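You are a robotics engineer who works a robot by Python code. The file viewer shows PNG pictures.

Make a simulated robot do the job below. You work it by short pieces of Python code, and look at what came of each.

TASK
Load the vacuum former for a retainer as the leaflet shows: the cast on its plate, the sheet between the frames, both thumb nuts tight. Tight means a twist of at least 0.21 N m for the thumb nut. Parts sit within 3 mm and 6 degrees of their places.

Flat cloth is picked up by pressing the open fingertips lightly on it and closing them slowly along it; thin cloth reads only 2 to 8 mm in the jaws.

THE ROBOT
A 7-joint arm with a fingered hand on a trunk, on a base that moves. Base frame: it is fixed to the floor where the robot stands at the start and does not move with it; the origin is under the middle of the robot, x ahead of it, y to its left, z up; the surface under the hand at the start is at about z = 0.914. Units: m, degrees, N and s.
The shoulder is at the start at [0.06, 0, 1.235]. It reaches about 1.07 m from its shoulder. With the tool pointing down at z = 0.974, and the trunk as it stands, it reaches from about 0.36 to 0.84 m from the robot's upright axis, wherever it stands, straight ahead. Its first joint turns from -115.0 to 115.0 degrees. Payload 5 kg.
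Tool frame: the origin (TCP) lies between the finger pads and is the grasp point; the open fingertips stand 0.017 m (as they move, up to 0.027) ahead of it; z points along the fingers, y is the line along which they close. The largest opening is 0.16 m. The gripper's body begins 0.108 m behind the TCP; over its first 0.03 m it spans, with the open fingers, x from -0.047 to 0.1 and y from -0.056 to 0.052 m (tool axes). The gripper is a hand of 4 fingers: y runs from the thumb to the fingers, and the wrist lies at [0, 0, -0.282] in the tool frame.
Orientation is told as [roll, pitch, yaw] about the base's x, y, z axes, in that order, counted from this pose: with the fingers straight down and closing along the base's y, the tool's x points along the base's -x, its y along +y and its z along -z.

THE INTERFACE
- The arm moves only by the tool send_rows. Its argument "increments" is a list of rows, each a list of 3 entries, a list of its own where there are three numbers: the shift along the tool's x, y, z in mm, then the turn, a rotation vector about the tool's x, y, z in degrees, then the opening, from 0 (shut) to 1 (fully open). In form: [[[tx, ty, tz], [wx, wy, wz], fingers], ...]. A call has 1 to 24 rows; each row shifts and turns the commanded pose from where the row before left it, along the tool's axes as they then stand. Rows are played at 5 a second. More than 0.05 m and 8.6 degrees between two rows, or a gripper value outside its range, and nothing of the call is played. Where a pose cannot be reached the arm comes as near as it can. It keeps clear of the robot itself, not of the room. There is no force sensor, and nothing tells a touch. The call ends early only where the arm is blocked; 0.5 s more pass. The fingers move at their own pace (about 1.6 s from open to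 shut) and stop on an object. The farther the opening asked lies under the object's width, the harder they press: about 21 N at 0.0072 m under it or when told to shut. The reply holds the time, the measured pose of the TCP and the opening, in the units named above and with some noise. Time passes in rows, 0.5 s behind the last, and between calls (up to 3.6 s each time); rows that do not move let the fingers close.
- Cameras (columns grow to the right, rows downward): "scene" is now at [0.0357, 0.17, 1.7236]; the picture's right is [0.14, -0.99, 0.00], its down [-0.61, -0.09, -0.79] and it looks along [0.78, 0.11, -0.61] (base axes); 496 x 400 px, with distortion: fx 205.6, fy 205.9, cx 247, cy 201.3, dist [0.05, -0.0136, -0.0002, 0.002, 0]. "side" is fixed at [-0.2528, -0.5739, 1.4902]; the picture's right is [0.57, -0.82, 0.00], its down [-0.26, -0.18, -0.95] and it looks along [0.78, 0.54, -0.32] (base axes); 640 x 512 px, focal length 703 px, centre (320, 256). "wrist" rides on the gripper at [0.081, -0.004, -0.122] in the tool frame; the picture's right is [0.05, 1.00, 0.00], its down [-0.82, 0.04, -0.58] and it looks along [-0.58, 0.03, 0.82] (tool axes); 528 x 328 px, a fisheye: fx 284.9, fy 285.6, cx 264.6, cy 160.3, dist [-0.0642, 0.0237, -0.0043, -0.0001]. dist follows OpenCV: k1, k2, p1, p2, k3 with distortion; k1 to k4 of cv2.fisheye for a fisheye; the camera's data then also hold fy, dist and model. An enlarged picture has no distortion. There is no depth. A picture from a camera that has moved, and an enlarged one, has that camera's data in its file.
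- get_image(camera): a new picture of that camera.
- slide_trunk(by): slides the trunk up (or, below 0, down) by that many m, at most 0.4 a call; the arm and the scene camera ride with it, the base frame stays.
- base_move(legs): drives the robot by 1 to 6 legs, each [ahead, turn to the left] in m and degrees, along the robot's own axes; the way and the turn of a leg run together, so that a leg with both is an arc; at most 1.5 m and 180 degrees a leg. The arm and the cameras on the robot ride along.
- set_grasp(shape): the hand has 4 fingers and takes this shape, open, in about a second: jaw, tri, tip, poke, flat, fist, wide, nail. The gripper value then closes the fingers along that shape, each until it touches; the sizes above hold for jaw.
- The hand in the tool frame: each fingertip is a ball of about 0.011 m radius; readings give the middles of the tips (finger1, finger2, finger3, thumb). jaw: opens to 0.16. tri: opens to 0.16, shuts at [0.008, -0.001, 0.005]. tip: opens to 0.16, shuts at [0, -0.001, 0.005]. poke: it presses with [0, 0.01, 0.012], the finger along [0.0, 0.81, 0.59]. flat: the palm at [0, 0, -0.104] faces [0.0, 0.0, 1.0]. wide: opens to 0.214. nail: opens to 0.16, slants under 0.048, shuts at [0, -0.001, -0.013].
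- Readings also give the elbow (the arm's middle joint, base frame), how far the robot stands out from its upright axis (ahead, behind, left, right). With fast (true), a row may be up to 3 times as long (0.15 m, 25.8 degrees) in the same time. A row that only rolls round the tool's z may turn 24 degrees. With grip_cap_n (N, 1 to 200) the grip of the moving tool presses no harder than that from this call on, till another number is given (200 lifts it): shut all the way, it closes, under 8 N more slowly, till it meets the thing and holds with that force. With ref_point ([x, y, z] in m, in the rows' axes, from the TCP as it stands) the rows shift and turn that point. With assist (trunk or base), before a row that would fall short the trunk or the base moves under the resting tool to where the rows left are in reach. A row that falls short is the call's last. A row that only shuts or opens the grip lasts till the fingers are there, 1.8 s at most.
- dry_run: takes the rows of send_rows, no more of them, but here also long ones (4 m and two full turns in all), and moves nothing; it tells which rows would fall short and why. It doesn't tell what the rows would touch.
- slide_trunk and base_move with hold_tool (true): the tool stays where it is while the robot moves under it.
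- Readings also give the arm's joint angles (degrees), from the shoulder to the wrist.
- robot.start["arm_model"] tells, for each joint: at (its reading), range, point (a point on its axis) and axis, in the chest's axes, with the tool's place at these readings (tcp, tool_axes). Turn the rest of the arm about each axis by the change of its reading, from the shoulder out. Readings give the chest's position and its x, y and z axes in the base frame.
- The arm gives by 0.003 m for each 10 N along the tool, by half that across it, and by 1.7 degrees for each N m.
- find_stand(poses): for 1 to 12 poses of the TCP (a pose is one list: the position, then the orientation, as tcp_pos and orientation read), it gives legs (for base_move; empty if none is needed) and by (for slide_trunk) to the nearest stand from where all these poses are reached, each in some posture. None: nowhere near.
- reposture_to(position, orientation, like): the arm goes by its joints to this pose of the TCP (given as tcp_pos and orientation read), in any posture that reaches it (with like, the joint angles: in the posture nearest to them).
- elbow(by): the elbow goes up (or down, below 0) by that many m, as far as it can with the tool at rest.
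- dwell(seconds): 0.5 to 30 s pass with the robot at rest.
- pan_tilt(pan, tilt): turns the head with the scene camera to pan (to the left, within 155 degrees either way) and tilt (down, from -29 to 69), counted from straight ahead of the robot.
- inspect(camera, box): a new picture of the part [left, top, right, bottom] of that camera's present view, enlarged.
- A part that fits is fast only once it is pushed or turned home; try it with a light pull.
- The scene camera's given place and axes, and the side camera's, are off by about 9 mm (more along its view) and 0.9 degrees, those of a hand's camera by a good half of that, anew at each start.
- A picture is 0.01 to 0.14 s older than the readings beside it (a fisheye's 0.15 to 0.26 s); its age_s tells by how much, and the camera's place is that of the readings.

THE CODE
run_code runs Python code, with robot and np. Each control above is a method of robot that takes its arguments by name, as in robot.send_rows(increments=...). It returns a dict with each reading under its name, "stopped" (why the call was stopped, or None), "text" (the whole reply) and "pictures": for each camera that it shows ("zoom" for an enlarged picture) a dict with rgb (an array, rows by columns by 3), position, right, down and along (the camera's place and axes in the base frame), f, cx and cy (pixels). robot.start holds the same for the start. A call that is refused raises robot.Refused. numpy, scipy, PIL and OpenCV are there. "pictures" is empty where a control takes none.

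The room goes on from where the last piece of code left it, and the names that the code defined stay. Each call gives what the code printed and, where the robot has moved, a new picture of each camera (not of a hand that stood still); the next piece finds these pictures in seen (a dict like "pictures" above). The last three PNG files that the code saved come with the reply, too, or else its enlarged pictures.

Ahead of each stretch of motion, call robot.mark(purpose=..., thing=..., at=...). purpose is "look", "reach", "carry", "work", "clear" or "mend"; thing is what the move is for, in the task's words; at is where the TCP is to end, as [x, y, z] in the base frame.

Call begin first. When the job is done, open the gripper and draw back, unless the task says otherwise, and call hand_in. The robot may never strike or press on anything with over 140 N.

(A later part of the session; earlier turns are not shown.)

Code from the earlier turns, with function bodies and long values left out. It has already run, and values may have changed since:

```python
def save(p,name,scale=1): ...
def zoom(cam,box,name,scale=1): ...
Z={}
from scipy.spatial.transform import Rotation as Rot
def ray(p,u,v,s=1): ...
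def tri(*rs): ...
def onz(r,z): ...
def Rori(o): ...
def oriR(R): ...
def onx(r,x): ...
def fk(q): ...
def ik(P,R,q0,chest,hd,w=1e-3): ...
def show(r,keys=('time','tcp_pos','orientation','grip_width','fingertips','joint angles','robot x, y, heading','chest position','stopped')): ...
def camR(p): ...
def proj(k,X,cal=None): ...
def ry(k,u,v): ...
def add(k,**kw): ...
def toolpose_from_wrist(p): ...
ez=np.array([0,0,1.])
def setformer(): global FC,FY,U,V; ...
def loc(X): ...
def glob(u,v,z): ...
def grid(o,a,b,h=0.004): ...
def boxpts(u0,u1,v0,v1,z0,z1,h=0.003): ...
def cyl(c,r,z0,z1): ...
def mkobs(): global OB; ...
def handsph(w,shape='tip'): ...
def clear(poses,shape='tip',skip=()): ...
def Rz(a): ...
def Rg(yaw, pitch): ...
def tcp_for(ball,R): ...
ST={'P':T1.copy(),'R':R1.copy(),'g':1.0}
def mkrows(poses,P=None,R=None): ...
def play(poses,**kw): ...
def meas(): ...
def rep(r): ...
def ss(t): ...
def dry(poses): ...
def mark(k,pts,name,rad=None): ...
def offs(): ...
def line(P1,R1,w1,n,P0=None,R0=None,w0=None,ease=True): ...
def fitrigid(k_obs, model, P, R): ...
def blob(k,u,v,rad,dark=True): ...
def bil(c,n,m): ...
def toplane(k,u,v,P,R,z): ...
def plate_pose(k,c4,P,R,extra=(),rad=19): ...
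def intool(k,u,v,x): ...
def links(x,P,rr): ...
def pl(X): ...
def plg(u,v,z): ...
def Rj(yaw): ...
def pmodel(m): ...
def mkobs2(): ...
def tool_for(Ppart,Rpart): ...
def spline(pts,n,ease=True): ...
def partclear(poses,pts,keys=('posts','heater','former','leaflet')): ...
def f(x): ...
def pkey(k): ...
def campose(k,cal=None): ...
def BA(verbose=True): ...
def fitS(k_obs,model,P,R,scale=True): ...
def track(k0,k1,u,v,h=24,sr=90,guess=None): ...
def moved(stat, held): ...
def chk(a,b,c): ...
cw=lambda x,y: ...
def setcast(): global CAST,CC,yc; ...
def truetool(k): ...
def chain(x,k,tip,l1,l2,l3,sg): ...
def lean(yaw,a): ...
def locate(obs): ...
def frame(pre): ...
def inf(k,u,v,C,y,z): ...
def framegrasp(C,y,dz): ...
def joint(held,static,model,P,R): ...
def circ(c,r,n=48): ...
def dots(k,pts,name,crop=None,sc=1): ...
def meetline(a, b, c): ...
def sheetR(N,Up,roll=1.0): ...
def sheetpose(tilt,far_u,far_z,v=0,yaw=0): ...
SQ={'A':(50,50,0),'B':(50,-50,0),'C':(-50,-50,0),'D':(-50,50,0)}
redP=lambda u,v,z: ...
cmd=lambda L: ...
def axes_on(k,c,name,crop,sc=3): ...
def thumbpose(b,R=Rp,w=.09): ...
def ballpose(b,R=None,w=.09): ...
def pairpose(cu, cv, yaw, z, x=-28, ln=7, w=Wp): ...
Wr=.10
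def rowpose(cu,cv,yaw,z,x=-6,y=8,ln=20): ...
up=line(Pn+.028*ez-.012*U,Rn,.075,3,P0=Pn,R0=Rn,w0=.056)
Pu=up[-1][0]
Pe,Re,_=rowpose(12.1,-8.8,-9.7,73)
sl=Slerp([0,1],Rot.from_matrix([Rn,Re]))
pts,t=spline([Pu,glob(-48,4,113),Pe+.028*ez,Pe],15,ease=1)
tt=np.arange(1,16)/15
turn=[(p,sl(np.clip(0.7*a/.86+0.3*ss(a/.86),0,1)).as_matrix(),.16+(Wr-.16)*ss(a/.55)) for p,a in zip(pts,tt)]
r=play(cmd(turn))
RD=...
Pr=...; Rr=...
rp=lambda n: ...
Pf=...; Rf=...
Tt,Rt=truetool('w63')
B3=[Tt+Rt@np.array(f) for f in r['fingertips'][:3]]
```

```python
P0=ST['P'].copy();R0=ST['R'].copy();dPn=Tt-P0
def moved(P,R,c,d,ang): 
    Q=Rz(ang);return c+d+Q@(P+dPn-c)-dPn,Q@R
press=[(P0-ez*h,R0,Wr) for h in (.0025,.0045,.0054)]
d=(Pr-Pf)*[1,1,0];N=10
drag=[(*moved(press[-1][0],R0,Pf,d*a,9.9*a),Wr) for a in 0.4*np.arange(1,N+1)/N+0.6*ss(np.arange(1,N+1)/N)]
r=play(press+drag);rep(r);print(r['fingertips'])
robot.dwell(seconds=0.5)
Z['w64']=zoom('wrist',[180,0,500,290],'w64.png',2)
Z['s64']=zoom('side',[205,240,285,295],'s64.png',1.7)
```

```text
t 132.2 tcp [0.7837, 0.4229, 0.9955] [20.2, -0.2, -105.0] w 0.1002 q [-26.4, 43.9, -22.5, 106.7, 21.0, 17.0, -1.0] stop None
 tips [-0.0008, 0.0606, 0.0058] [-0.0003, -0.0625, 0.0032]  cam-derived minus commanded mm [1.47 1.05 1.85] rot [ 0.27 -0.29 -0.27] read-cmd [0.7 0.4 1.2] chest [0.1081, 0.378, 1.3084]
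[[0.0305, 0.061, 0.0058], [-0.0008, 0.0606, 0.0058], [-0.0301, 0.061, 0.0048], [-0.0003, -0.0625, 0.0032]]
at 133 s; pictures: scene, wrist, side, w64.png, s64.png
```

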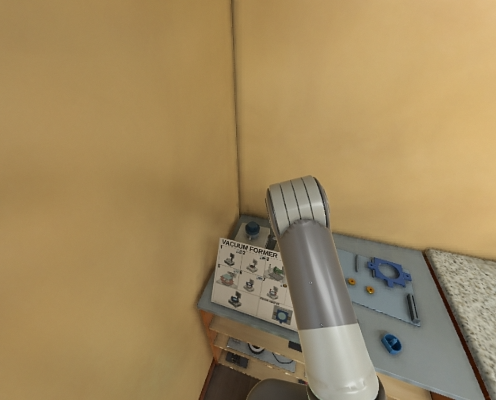

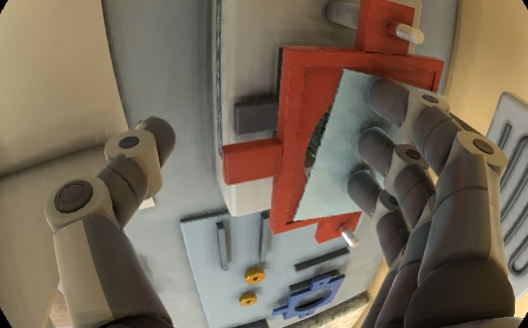

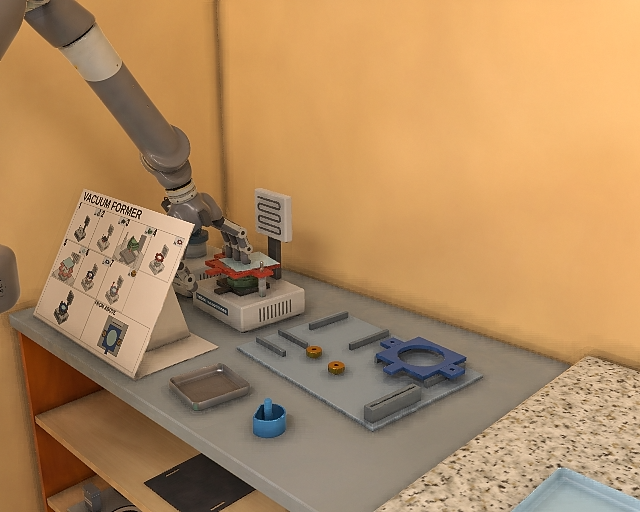

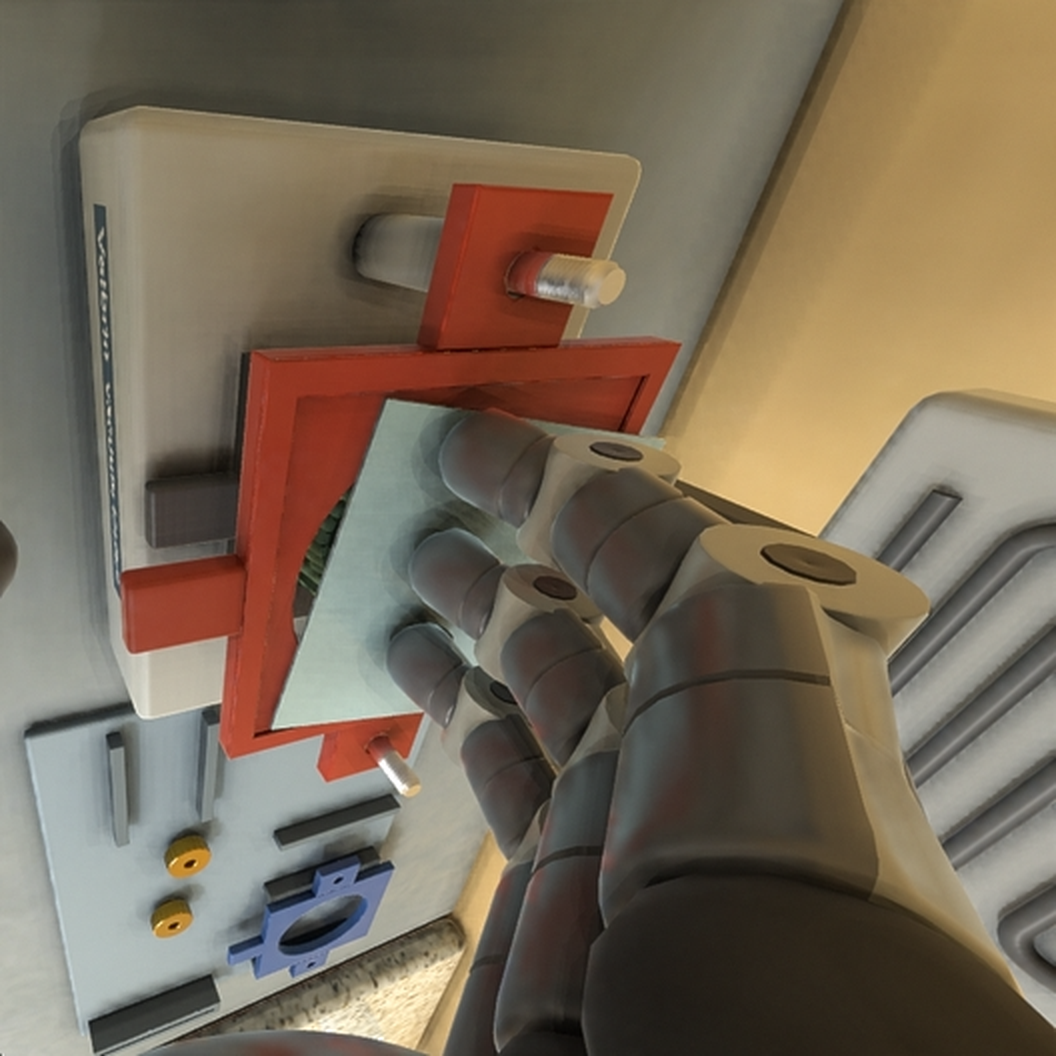

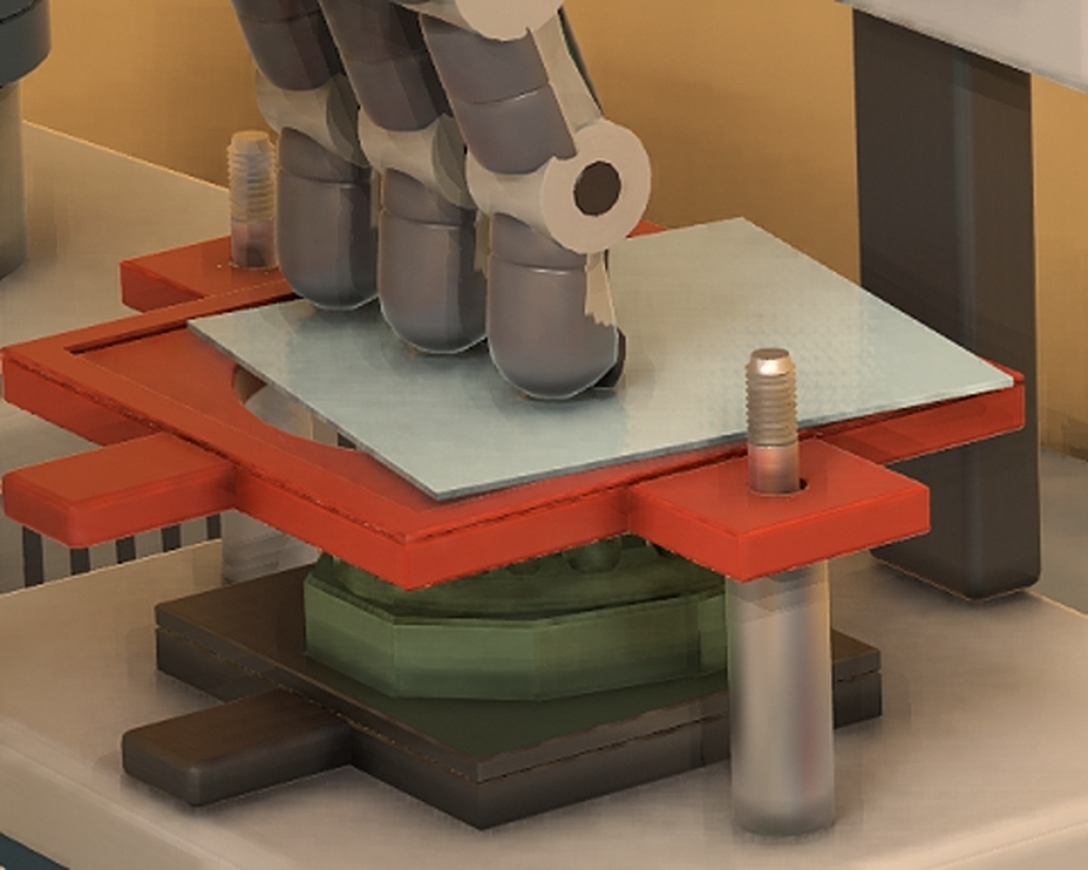

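```python
Pf2,Rf2=joint([('w64','D',386,399),('w64','A',667,438),('w64','C',270,729),('s64','A',742,217),('s64','B',1013,379),('s64','C',437,495),('s64','D',187,321)],
 [('w64',rp('NL'),272,361),('w64',rp('FL'),681,343),('w64',rp('NR'),230,758),('w64','postL',613,287),('w64','postR',411,789),('w64','nut1',192,861),('w64','nut2',174,925)],SQ,Pf,Rf)
print('sheet in frame',Rr.T@(Pf2-Pr)*1000,Rot.from_matrix(Rr.T@Rf2).as_euler('xyz',degrees=True))
Tt,Rt=truetool('w64');B3=[Tt+Rt@np.array(f) for f in r['fingertips'][:3]]
for b in B3: print(loc(b).round(1),(Rf2.T@(b-Pf2)*1000).round(1))
for n in 'ABCD': x=loc(Pf2+Rf2@np.array(SQ[n])/1000);print(n,x.round(1))
print('dP',(Tt-ST['P'])*1000,Rot.from_matrix(Rt@ST['R'].T).as_rotvec(degrees=True))
Z['s64b']=zoom('side',[222,252,256,279],'s64b.png',1.7);mark('s64b',B3,'a.png',rad=.0106)
```

```text
res [('w64', 'D', [1.8, -0.1]), ('w64', 'A', [-0.5, 1.1]), ('w64', 'C', [1.0, -0.1]), ('s64', 'A', [-0.7, -0.1]), ('s64', 'B', [1.4, -0.0]), ('s64', 'C', [-0.4, 0.2]), ('s64', 'D', [-1.6, 0.8]), ('w64', '', [-1.1, 1.4]), ('w64', '', [1.0, 0.0]), ('w64', '', [-0.8, -0.7]), ('w64', 'postL', [-1.0, -1.3]), ('w64', 'postR', [2.7, -0.3]), ('w64', 'nut1', [-1.9, 1.4]), ('w64', 'nut2', [-0.1, -0.8])]
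part [11.55 -8.52 58.51] [-0.33 -0.8  -9.6 ] cam corr [-0.  -0.1 -0.4 -1.2  0.4 -0.2]
sheet in frame [11.4913 -7.7823  2.6645] [-0.78   -0.9765 -9.7406]
[-6.4 38.7 68.1] [-25.4  43.5  10.2]
[-6.8  7.4 68.1] [-20.6  12.6  10. ]
[ -6.7 -21.9  69.4] [-15.6 -16.3  11. ]
A [69.2 32.4 58.9]
B [ 52.5 -66.2  59.5]
C [-46.1 -49.5  58.1]
D [-29.4  49.1  57.5]
dP [1.2    1.428  2.6306] [ 0.1502 -0.3048 -0.2322]
at 133 s; pictures: s64b.png, a.png
```

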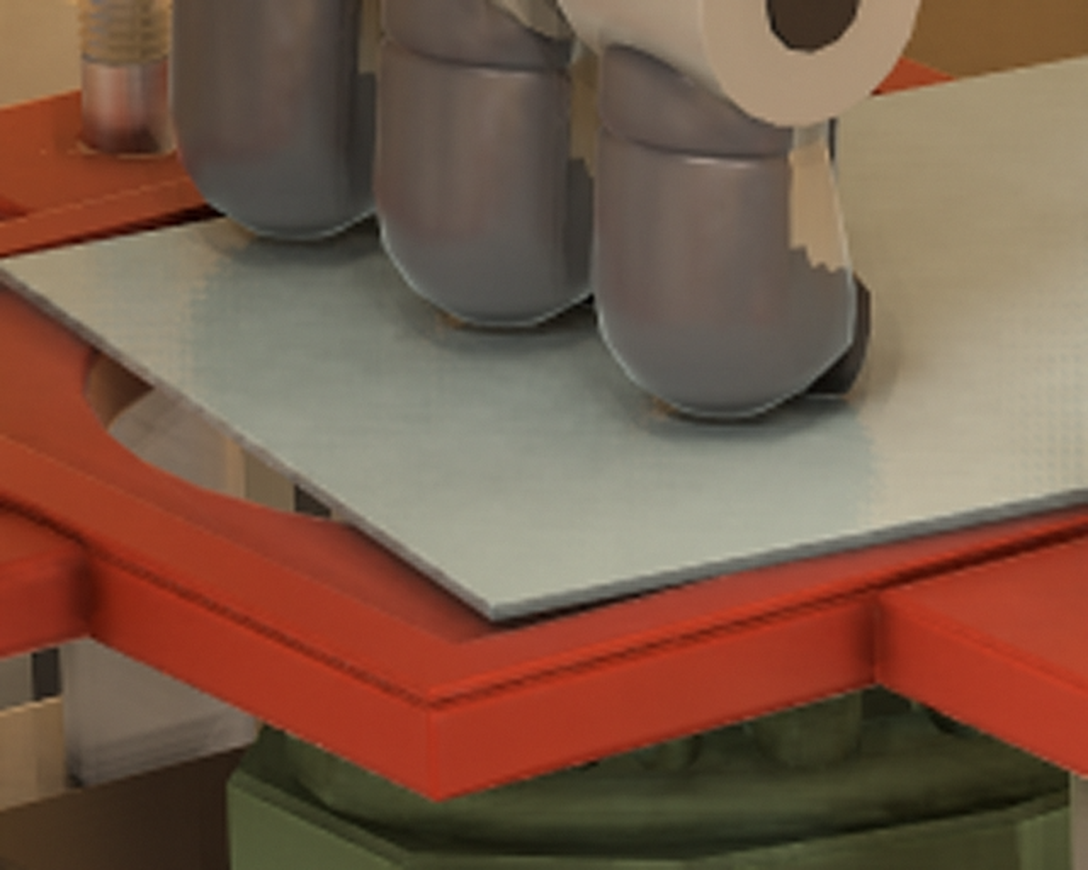

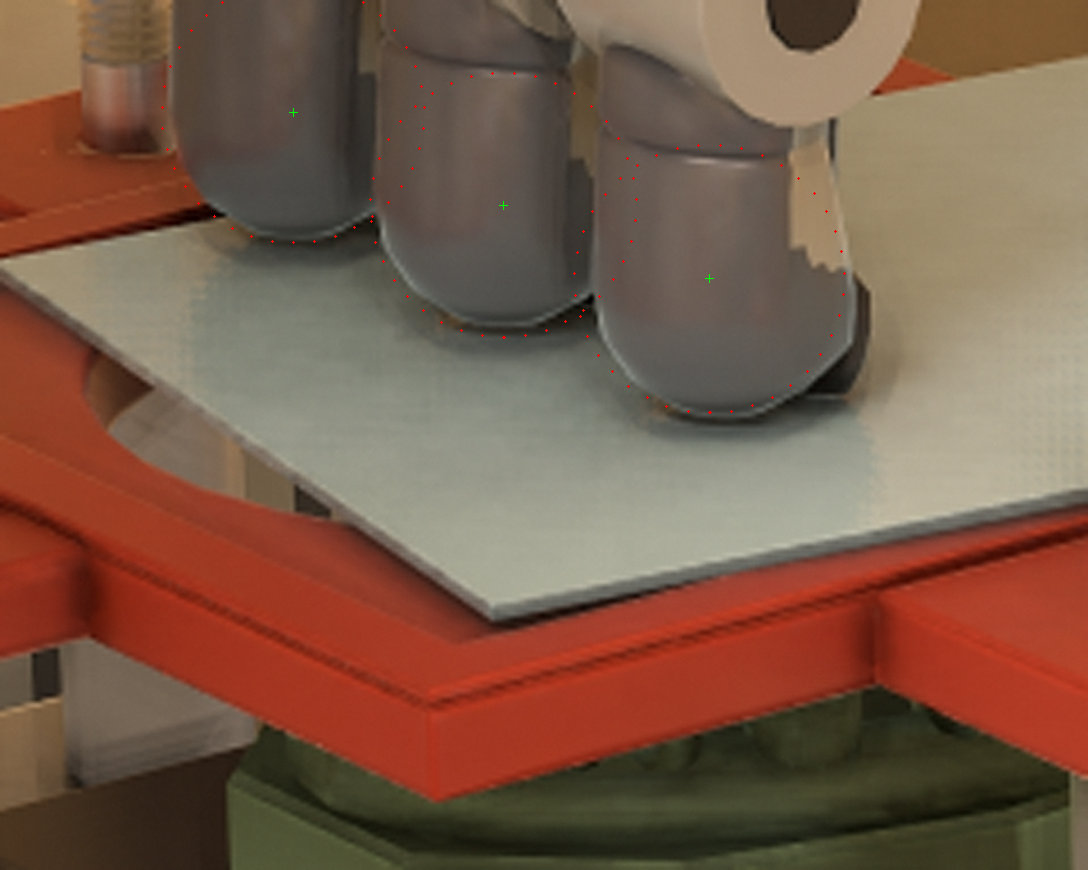

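```python
Pf,Rf=Pf2,Rf2
dPn=Tt-ST['P'];dRn=Rt@ST['R'].T
def rp_cmd(cu,cv,yaw,z): 
    P,R,w=rowpose(cu,cv,yaw,z,x=-2.5,y=6);return (P-dPn,dRn.T@R,w)
Ps_,Rs_,_=rp_cmd(11.55,-8.5,-9.6,70.5)
back=line(Ps_,Rs_,Wr,4)
back=[(p+ez*h,R,w) for (p,R,w),h in zip(back,(.002,.002,.001,0))]
press=[rp_cmd(11.55,-8.5,-9.6,z) for z in (68,66.5,66.3)]
N=10;al=0.4*np.arange(1,N+1)/N+0.6*ss(np.arange(1,N+1)/N)
drag=[rp_cmd(11.55+(0.04-11.55)*a,-8.5+(-.75+8.5)*a,-9.6+9.75*a,66.3) for a in al]
r=play(back+press+drag[:5]);rep(r);print(r['fingertips'])
robot.dwell(seconds=0.5)
Z['w65']=zoom('wrist',[180,0,500,290],'w65.png',2)
Z['s65']=zoom('side',[205,240,285,295],'s65.png',1.7)
```

```text
t 135.5 tcp [0.7935, 0.4177, 0.9962] [20.4, -0.2, -109.8] w 0.1014 q [-28.9, 45.8, -26.0, 104.3, 21.4, 19.5, 3.2] stop None
 tips [0.0005, 0.0613, 0.0069] [-0.0003, -0.0625, 0.0032]  cam-derived minus commanded mm [0.95 0.23 3.32] rot [ 0.13 -0.67 -0.22] read-cmd [ 1.1 -0.5  3.2] chest [0.1081, 0.3778, 1.3084]
[[0.0302, 0.06, 0.0071], [0.0005, 0.0613, 0.0069], [-0.0303, 0.0604, 0.0067], [-0.0003, -0.0625, 0.0032]]
at 136 s; pictures: scene, wrist, side, w65.png, s65.png
```

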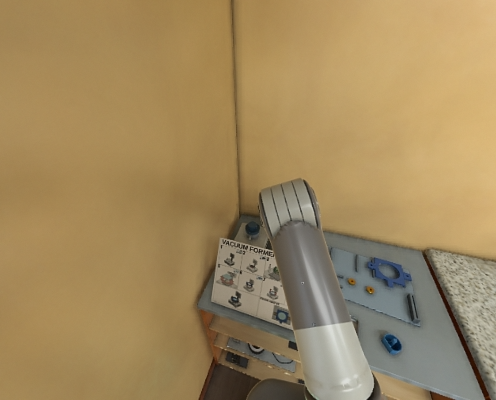

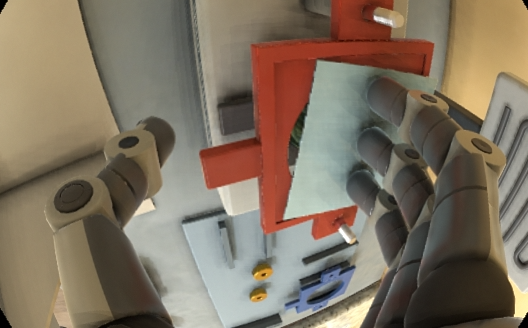

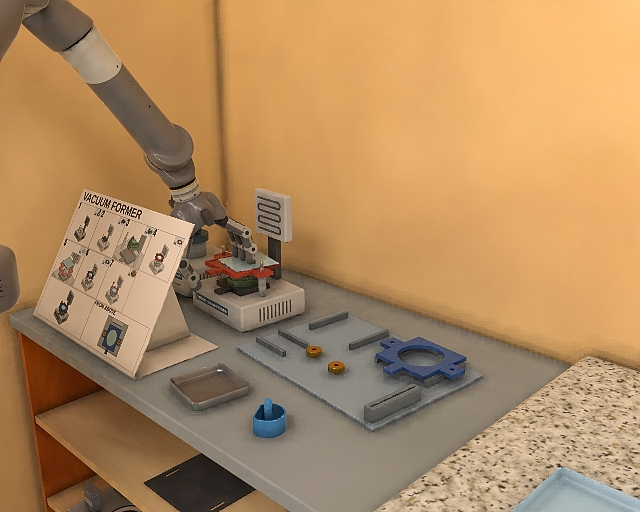

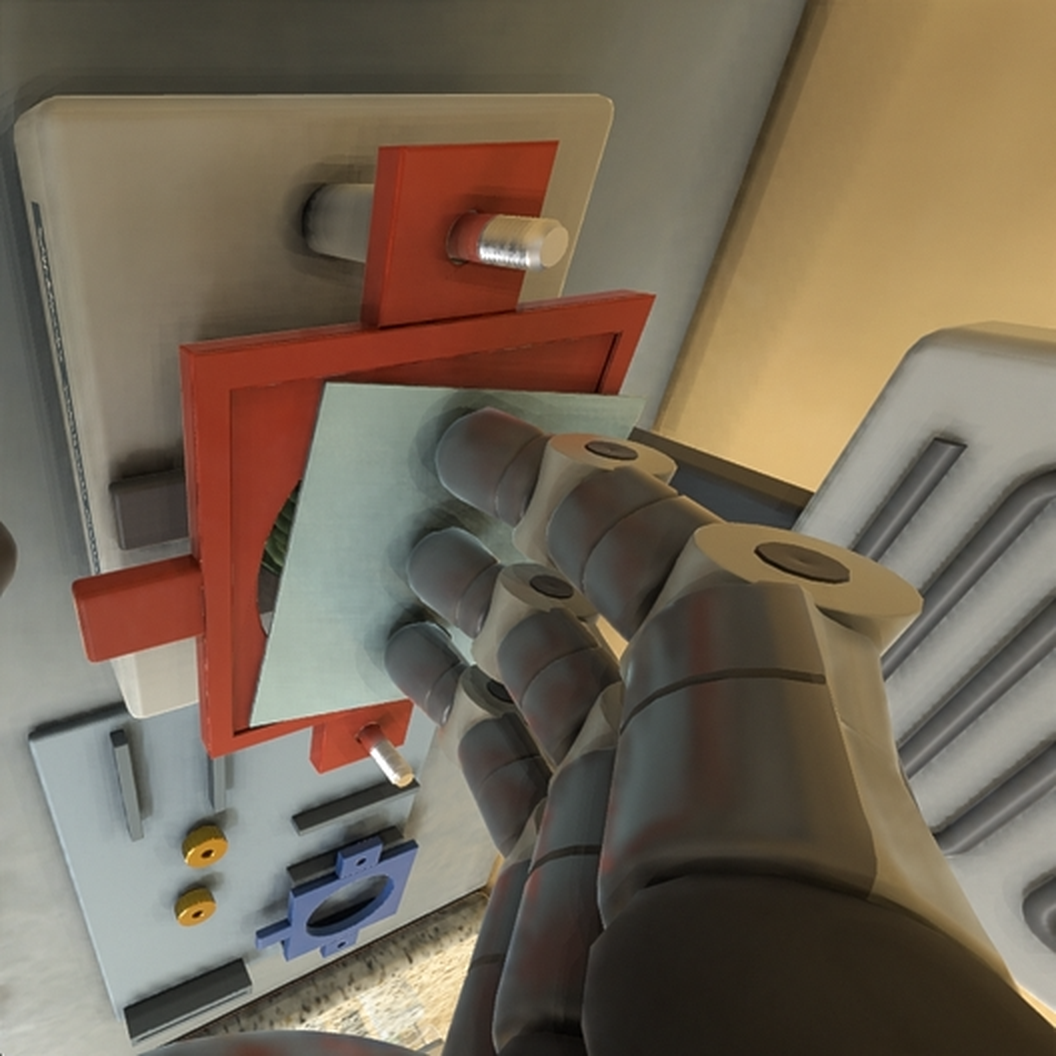

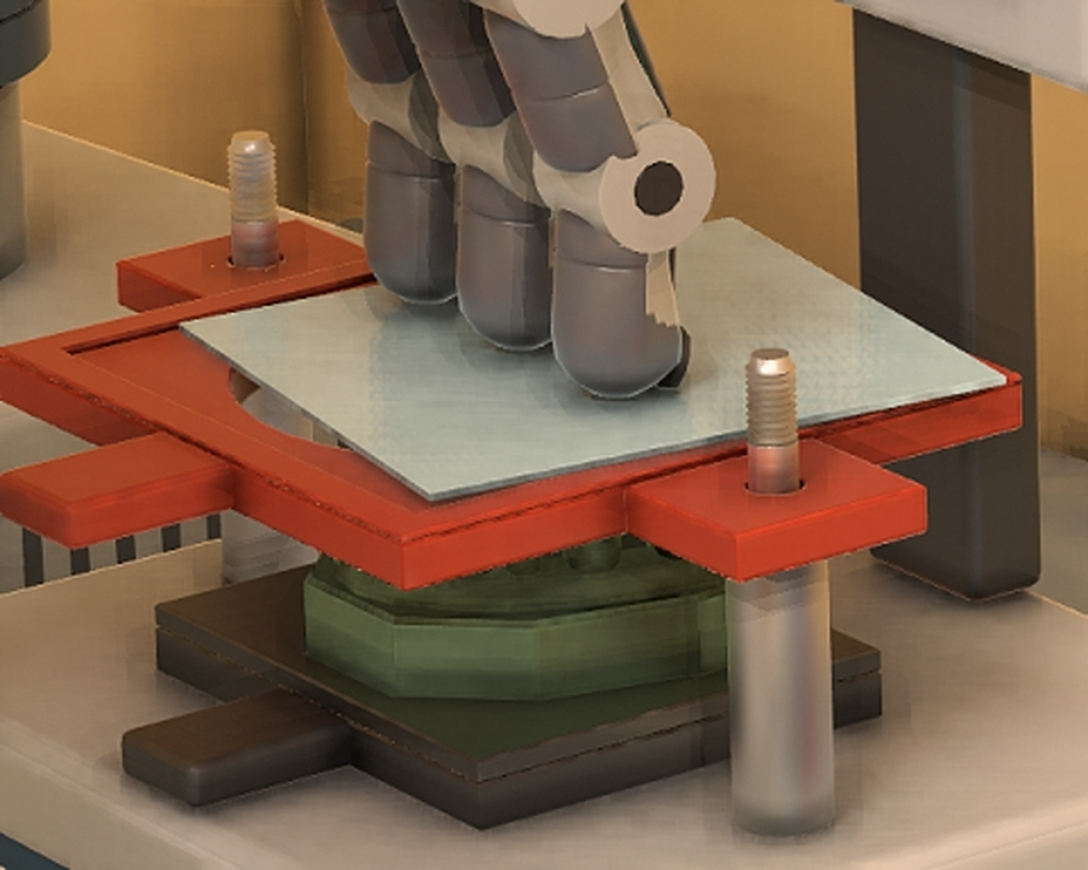

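```python
Pr,Rr=joint([('w65','NL',193,353),('w65','FL',656,295),('w65','NR',213,757),('w65','rNL',230,390),('w65','rFL',617,331),('w65','rNR',234,734),('s65','NR',403,540),('s65','FR',1021,378),('s65','rNL',57,346)],
 [('w65','postL',556,245),('w65','postR',403,780),('w65','nut1',209,851),('w65','nut2',199,913),('w65','bluHL',362,861),('w65','bluHR',341,945)],RD,Pr,Rr)
Pf2,Rf2=joint([('w65','D',325,381),('w65','A',645,398),('w65','C',249,726),('s65','A',733,217),('s65','B',1005,378),('s65','C',430,496),('s65','D',179,324)],
 [('w65',rp('NL'),193,353),('w65',rp('FL'),656,295),('w65',rp('NR'),213,757),('w65','postL',556,245),('w65','postR',403,780),('w65','nut1',209,851),('w65','nut2',199,913)],SQ,Pf,Rf)
print('sheet in frame',Rr.T@(Pf2-Pr)*1000,Rot.from_matrix(Rr.T@Rf2).as_euler('xyz',degrees=True))
Tt,Rt=truetool('w65');B3=[Tt+Rt@np.array(f) for f in r['fingertips'][:3]]
for b in B3: print(loc(b).round(1),(Rf2.T@(b-Pf2)*1000).round(1))
for n in 'ABCD': x=Rr.T@(Pf2+Rf2@np.array(SQ[n])/1000-Pr)*1000;print(n,x.round(1))
print('dP',(Tt-ST['P'])*1000,Rot.from_matrix(Rt@ST['R'].T).as_rotvec(degrees=True))
Z['s65b']=zoom('side',[232,256,262,280],'s65b.png',1.7)
Z['w65b']=zoom('wrist',[270,25,350,105],'w65b.png',2)
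Z['s65c']=zoom('side',[206,250,236,274],'s65c.png',1.7)
```

```text
res [('w65', 'NL', [0.0, 2.1]), ('w65', 'FL', [-0.3, -1.9]), ('w65', 'NR', [-1.9, 0.1]), ('w65', 'rNL', [1.1, 0.7]), ('w65', 'rFL', [2.5, -0.1]), ('w65', 'rNR', [-0.2, -0.7]), ('s65', 'NR', [-0.7, -1.3]), ('s65', 'FR', [-2.7, 0.5]), ('s65', 'rNL', [3.1, 3.8]), ('w65', 'postL', [-1.1, -0.3]), ('w65', 'postR', [3.0, -1.2]), ('w65', 'nut1', [-1.1, 2.0]), ('w65', 'nut2', [-1.1, 0.3]), ('w65', 'bluHL', [-0.7, 0.1]), ('w65', 'bluHR', [0.3, -0.6])]
part [-0.52 -0.32 55.77] [0.23 0.22 0.31] cam corr [ 1.2 -0.2 -1.4  0.8 -1.8 -2.4]
res [('w65', 'D', [0.9, 0.6]), ('w65', 'A', [3.7, -0.2]), ('w65', 'C', [-0.4, 0.3]), ('s65', 'A', [-0.1, 1.1]), ('s65', 'B', [1.6, 0.1]), ('s65', 'C', [-0.9, -0.0]), ('s65', 'D', [-1.7, 0.9]), ('w65', '', [0.4, 2.0]), ('w65', '', [-0.6, -2.0]), ('w65', '', [-1.8, -0.3]), ('w65', 'postL', [-1.0, -0.2]), ('w65', 'postR', [2.9, -1.8]), ('w65', 'nut1', [-1.3, 1.6]), ('w65', 'nut2', [-1.3, -0.2])]
part [10.36 -8.02 58.46] [-0.55 -0.92 -9.5 ] cam corr [ 1.  -0.2 -1.5  0.2 -0.8 -2.1]
sheet in frame [10.8311 -7.7533  2.7625] [-0.7422 -1.1778 -9.7982]
[ 6.2 31.6 67.2] [-10.5  38.3   9.3]
[ 5.   1.9 68. ] [-6.8  8.8  9.7]
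[  1.6 -28.7  68. ] [ -5.1 -21.9   9.4]
A [68.6 33.   3.1]
B [ 51.6 -65.5   4.4]
C [-47.  -48.5   2.4]
D [-29.9  50.    1.1]
dP [1.7635 1.0478 4.6685] [ 0.1532 -0.5285 -0.0855]
at 136 s; pictures: s65b.png, w65b.png, s65c.png
```

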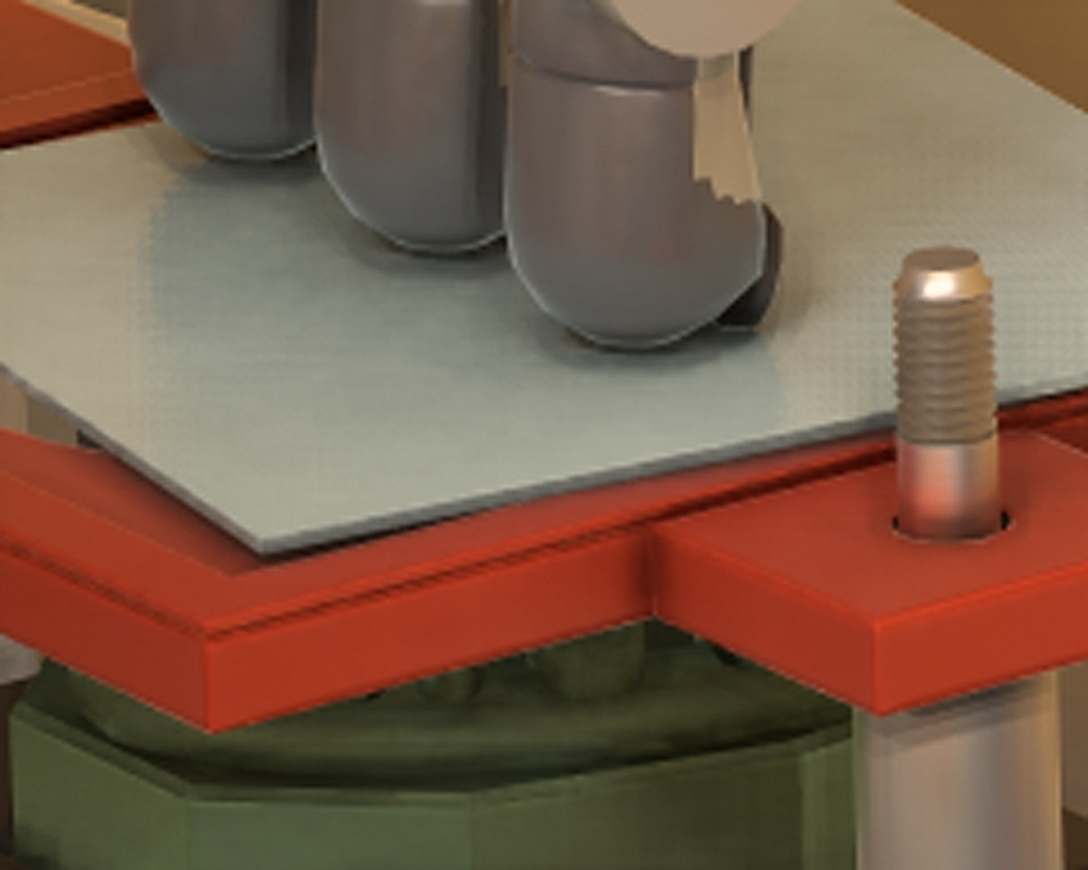

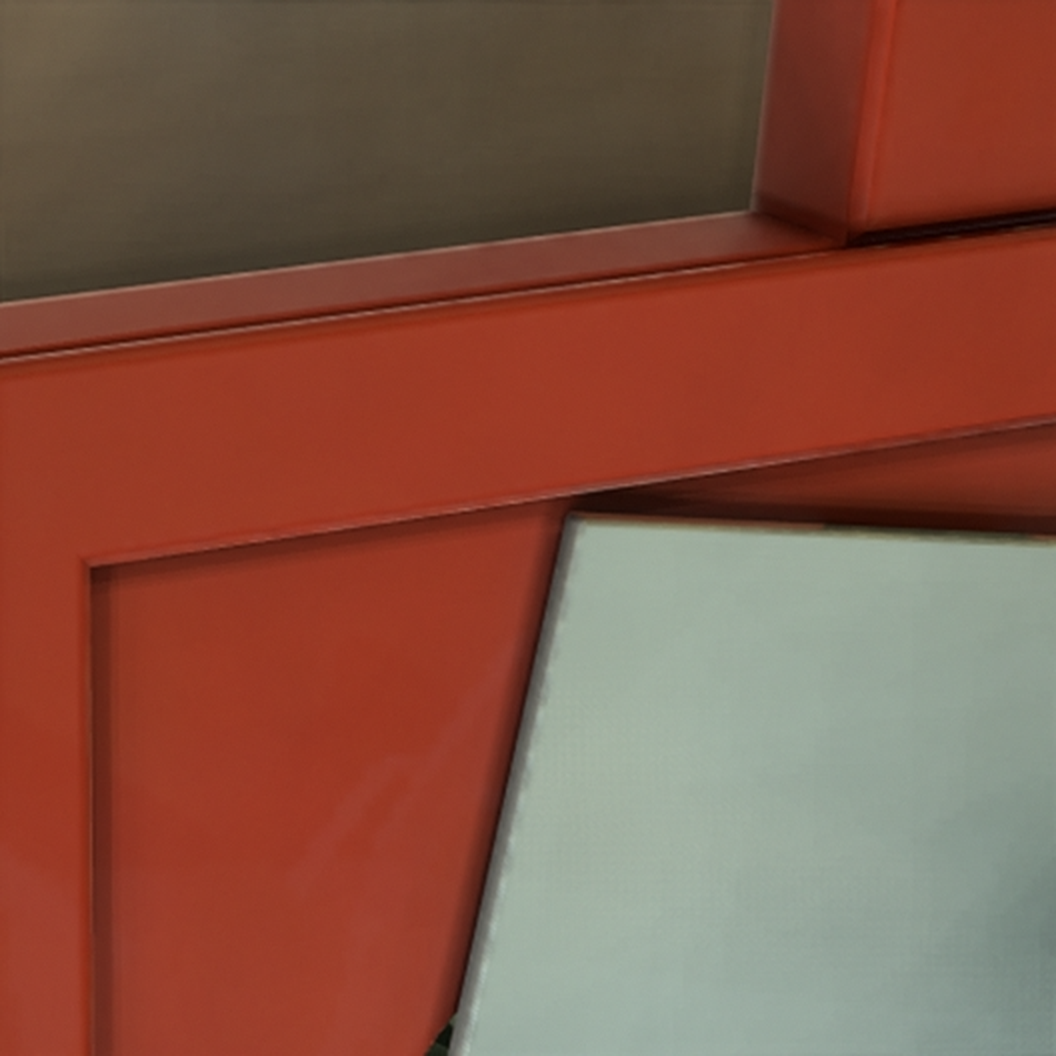

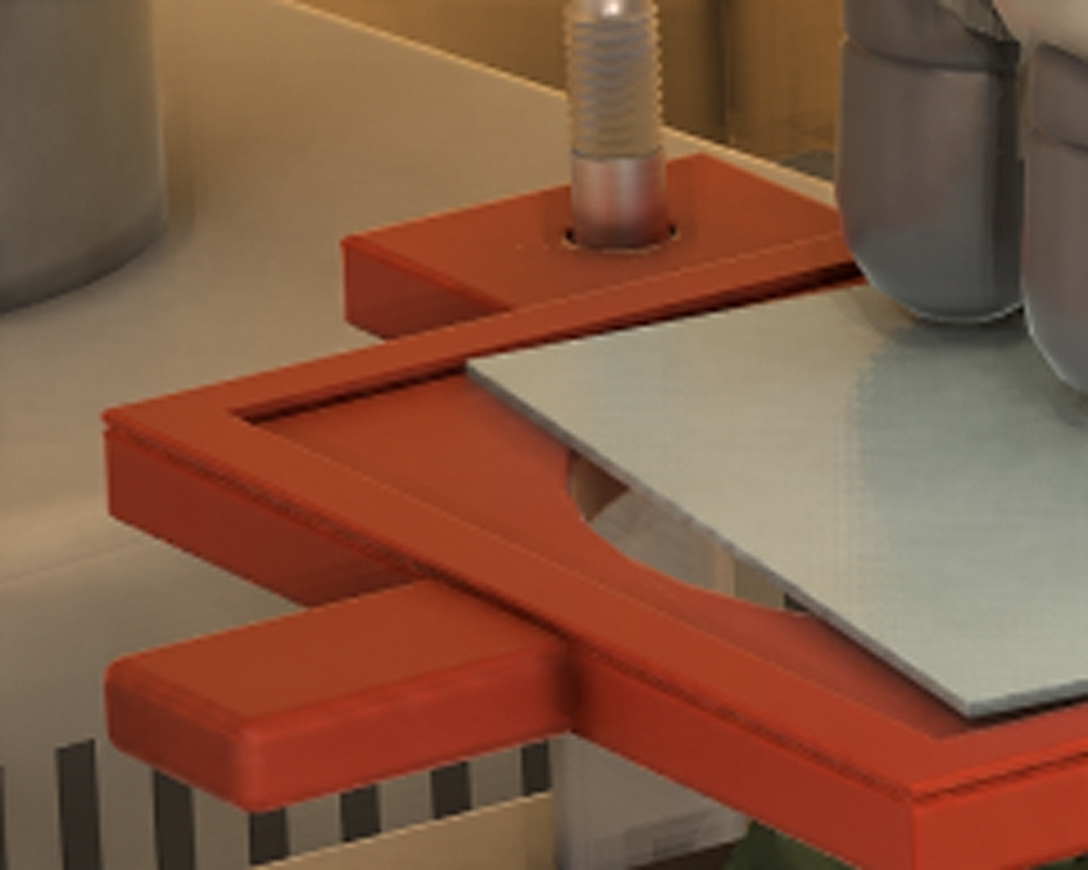

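```python
Pf,Rf=Pf2,Rf2
Wr=.12;F2=np.array([0,Wr/2+.011,.0062])
dPn=np.array([.0008,.0014,.0025]);dRn=Rot.from_rotvec(np.radians([.2,-.27,-.1])).as_matrix()
def rp_true(cu,cv,yaw,z):
    R=Rz(FY+yaw)@lean(0,25);c=glob(cu,cv,z)+Rz(FY+yaw)@np.array([8,-4,0])/1000
    return (c-R@F2,R,Wr)
def rp_cmd(*a): P,R,w=rp_true(*a);return (P-dPn,dRn.T@R,w)
print(clear([rp_true(10.4,-8,-9.5,67),rp_true(-.5,-.3,.3,66.5)],'jaw',skip=('sheet','red')))
for ps in (rp_true(10.4,-8,-9.5,67),rp_true(-.5,-.3,.3,66.5)):
    print([loc(ps[0]+ps[1]@np.array(x)).round(0) for x in ([0,-.0725,.003],[0,-.085,-.02],[0,-.082,-.06],[-.03,.071,.006])])
P0=ST['P'].copy();Pe,Re,_=rp_cmd(10.4,-8,-9.5,72)
mv=line(Pe,Re,Wr,5,P0=P0+.005*ez)
mv=[(P0+.005*ez,ST['R'].copy(),.10)]+[(p+ez*h,R,w) for (p,R,w),h in zip(mv,(.002,.003,.003,.002,0))]
for P,R,w in mv: print(loc(P+dPn+R@np.array([0,w/2+.011,.0062])).round(1),loc(P+dPn+R@np.array([0,-w/2-.013,.004])).round(0))
print('plate handle',loc(tri(ry('s65',122,735),ry('w65',119,486))[0]))
```

```text
{'leaflet': (np.float64(3.5), 1, (0, -73, -60)), 'heater': (np.float64(48.2), 0, (30, 72, -16)), 'posts': (np.float64(17.3), 0, (-30, 72, -16)), 'former': (np.float64(24.7), 0, (0, -72, 4))}
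[array([-112.,    8.,    9.]), array([-133.,   12.,   25.]), array([-147.,   14.,   62.]), array([ 13., -43.,  67.])]
[array([-124.,   -5.,    9.]), array([-145.,   -5.,   24.]), array([-159.,   -5.,   62.]), array([  8., -34.,  67.])]
[ 3.5  1.7 70.9] [-114.   11.   31.]
[ 5.1  0.3 72.9] [-114.   10.   31.]
[ 8.7 -3.3 74.1] [-113.   10.   28.]
[12.9 -7.7 74.3] [-113.    9.   23.]
[ 16.3 -11.4  73.7] [-112.    8.   17.]
[ 17.7 -13.   71.8] [-112.    8.   13.]
plate handle [-67.6594  10.7948   6.5981]
at 136 s; pictures: none, as the robot has not moved
```

```python
r=play(mv);rep(r);print(r['fingertips'])
robot.dwell(seconds=0.5)
Z['w66']=zoom('wrist',[180,0,500,290],'w66.png',2)
Z['s66']=zoom('side',[205,240,285,295],'s66.png',1.7)
```

```text
t 137.6 tcp [0.7978, 0.4092, 0.9895] [24.7, -0.1, -114.4] w 0.1175 q [-32.4, 47.5, -29.2, 106.0, 24.7, 13.7, 9.3] stop None
 tips [0.0004, 0.0697, 0.0064] [-0.0002, -0.072, 0.0043]  cam-derived minus commanded mm [1.61 1.24 1.72] rot [0.17 0.09 0.12] read-cmd [0.5 1.1 0.1] chest [0.1084, 0.3784, 1.3084]
[[0.03, 0.0702, 0.007], [0.0004, 0.0697, 0.0064], [-0.0297, 0.0704, 0.0071], [-0.0002, -0.072, 0.0043]]
at 138 s; pictures: scene, wrist, side, w66.png, s66.png
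```

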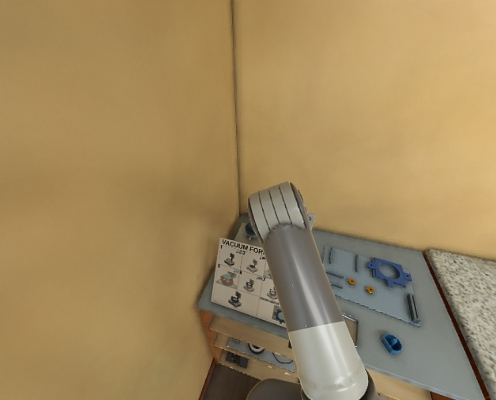

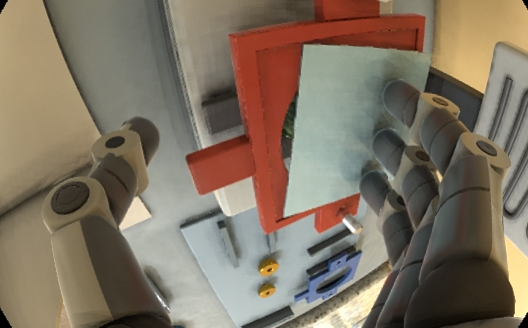

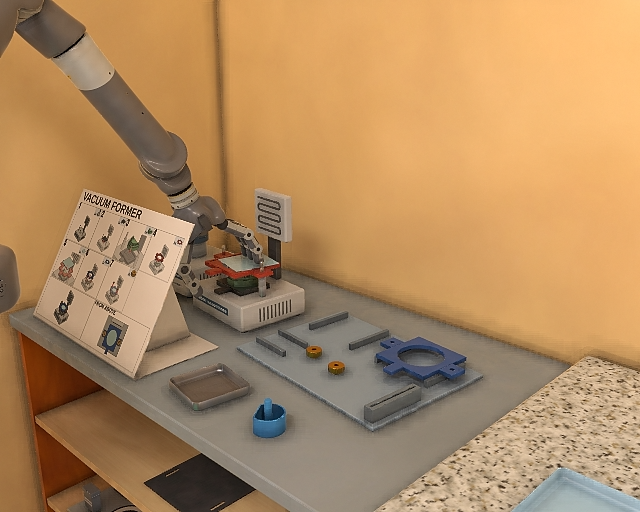

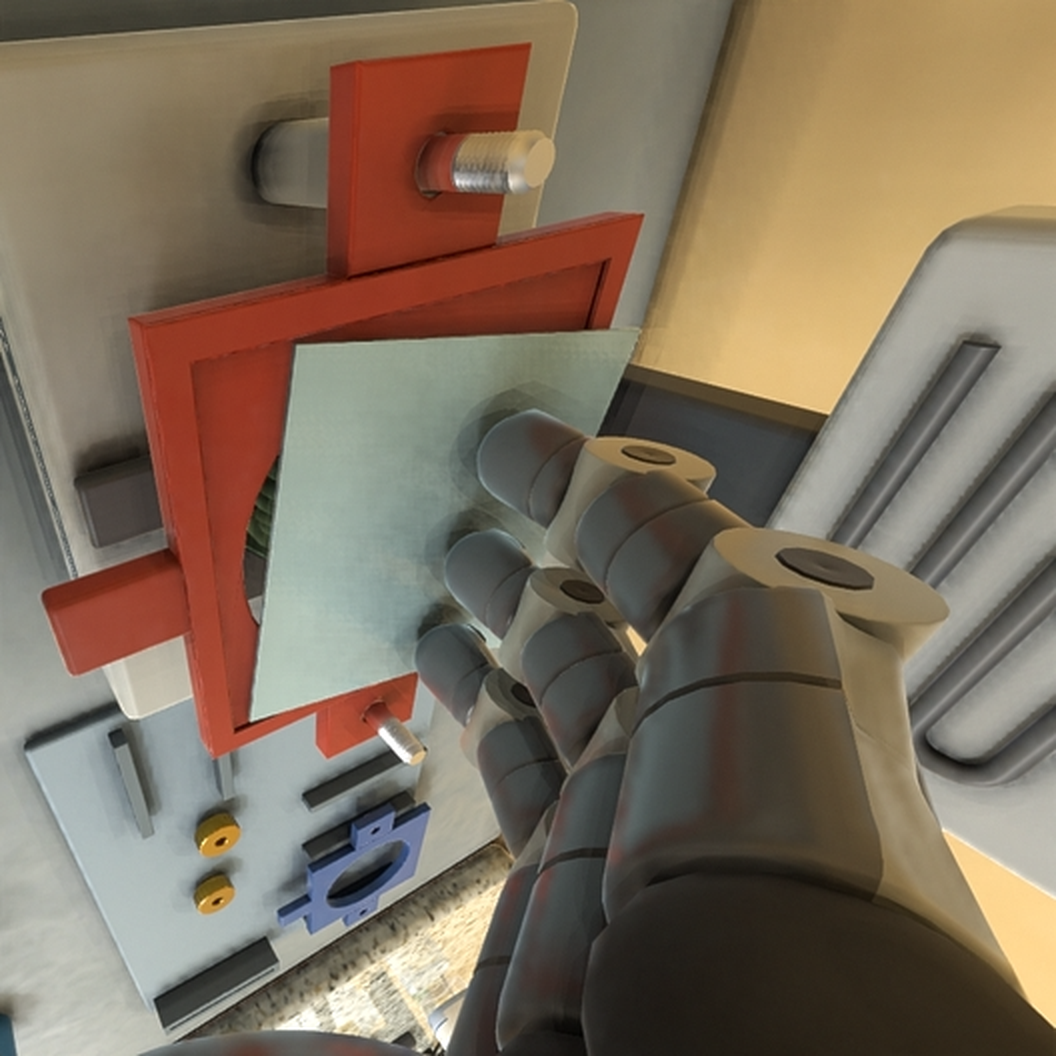

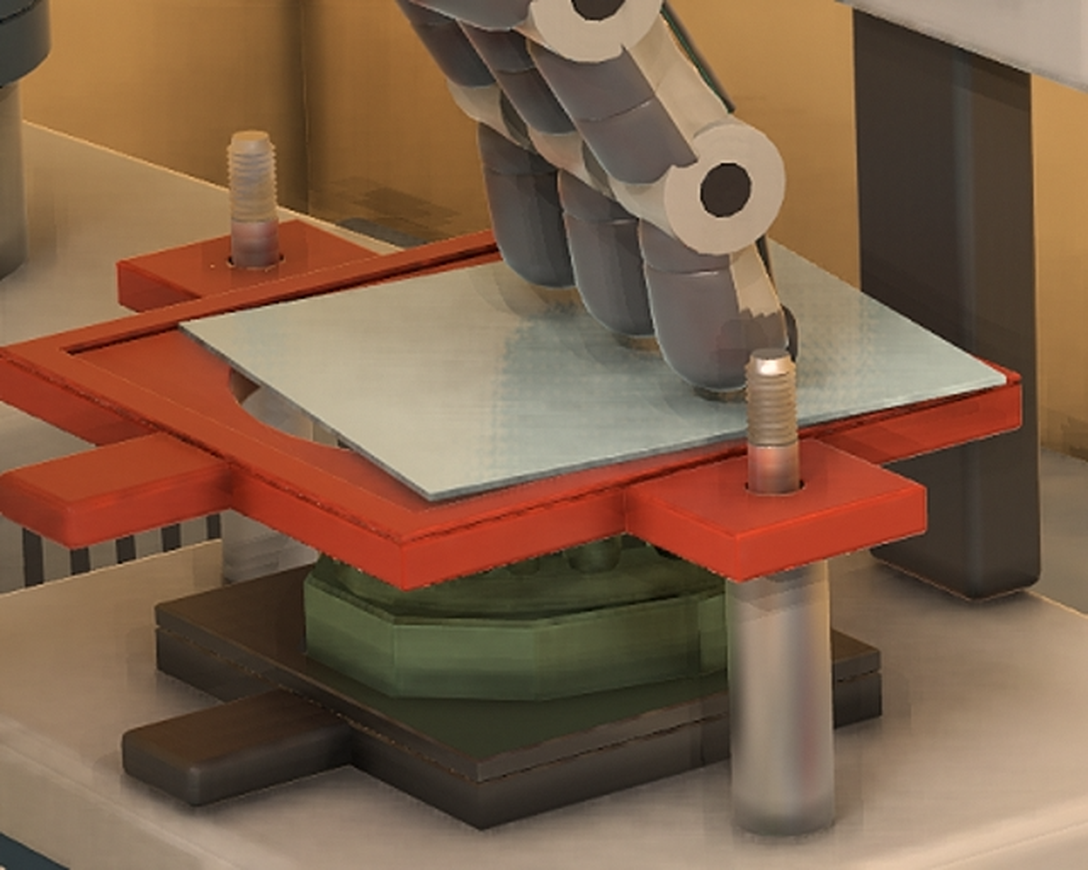

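```python
locate([('w66',rp('NL'),141,324),('w66',rp('FL'),644,214),('w66',rp('NR'),214,757),('w66','postL',541,160),('w66','postR',419,756),('w66','nut1',222,840),('w66','nut2',217,900)])
Tt,Rt=truetool('w66');B3=[Tt+Rt@np.array(f) for f in r['fingertips'][:3]]
for b in B3: print(loc(b).round(1),(Rf.T@(b-Pf)*1000).round(1))
dPn=Tt-ST['P'];print('dP',dPn*1000,Rot.from_matrix(Rt@ST['R'].T).as_rotvec(degrees=True))
mark('s66',B3,'a.png',rad=.0106)
```

```text
locate [ 0.7  0.5 -0.7  1.2 -3.9 -4.5] [ 2.4  2.3  0.4 -2.3 -1.6 -0.4 -0.8 -0.7 -1.4  0.5 -1.   0.9  0.2  0.3]
[22.9 16.6 69.9] [ 8.5 26.3 11.6]
[ 17.5 -12.5  70.4] [ 8.  -3.3 11.8]
[ 13.6 -42.3  70.1] [  9.1 -33.4  11.2]
dP [1.2696 1.0579 2.3674] [0.2958 0.4051 0.2445]
at 138 s; pictures: a.png
```

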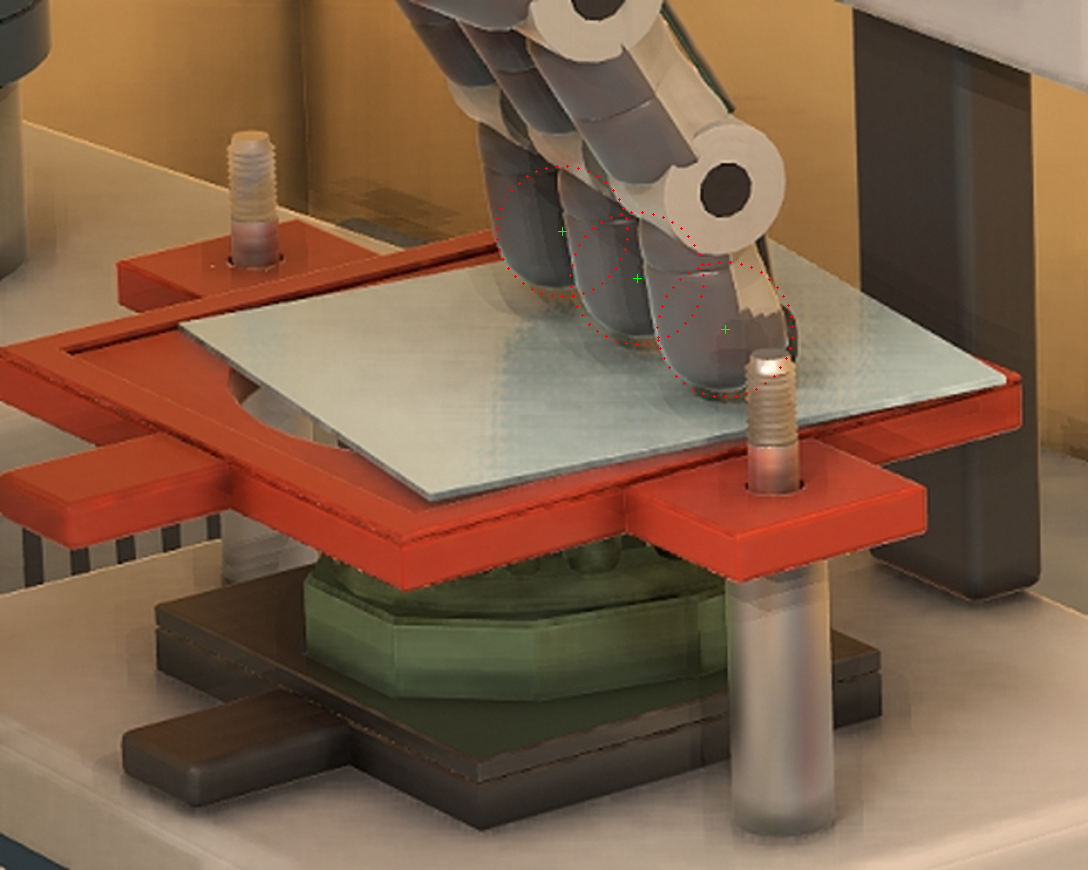

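```python
P0=ST['P'].copy();R0=ST['R'].copy()
press=[(P0-ez*h,R0,Wr) for h in (.0025,.004,.004)]
d=(Pr-Pf)*[1,1,0]
drag=[(*moved(press[-1][0],R0,Pf,d*a,9.8*a),Wr) for a in (.08,.2,.32,.42)]
r=play(press+drag);rep(r);print(r['fingertips'])
robot.dwell(seconds=0.5)
Z['w67']=zoom('wrist',[180,0,500,290],'w67.png',2)
Z['s67']=zoom('side',[205,240,285,295],'s67.png',1.7)
```

```text
t 140.0 tcp [0.7944, 0.4088, 0.9872] [25.1, -0.2, -110.3] w 0.121 q [-28.9, 46.1, -25.0, 107.8, 24.1, 9.9, 6.1] stop None
 tips [-0.0002, 0.0712, 0.0063] [-0.0002, -0.072, 0.0043]  cam-derived minus commanded mm [2.32 2.07 1.88] rot [ 0.08 -0.18 -0.07] read-cmd [2.  0.3 1.8] chest [0.1083, 0.3781, 1.3084]
[[0.0299, 0.0707, 0.0054], [-0.0002, 0.0712, 0.0063], [-0.0291, 0.0708, 0.0061], [-0.0002, -0.072, 0.0043]]
at 141 s; pictures: scene, wrist, side, w67.png, s67.png
```

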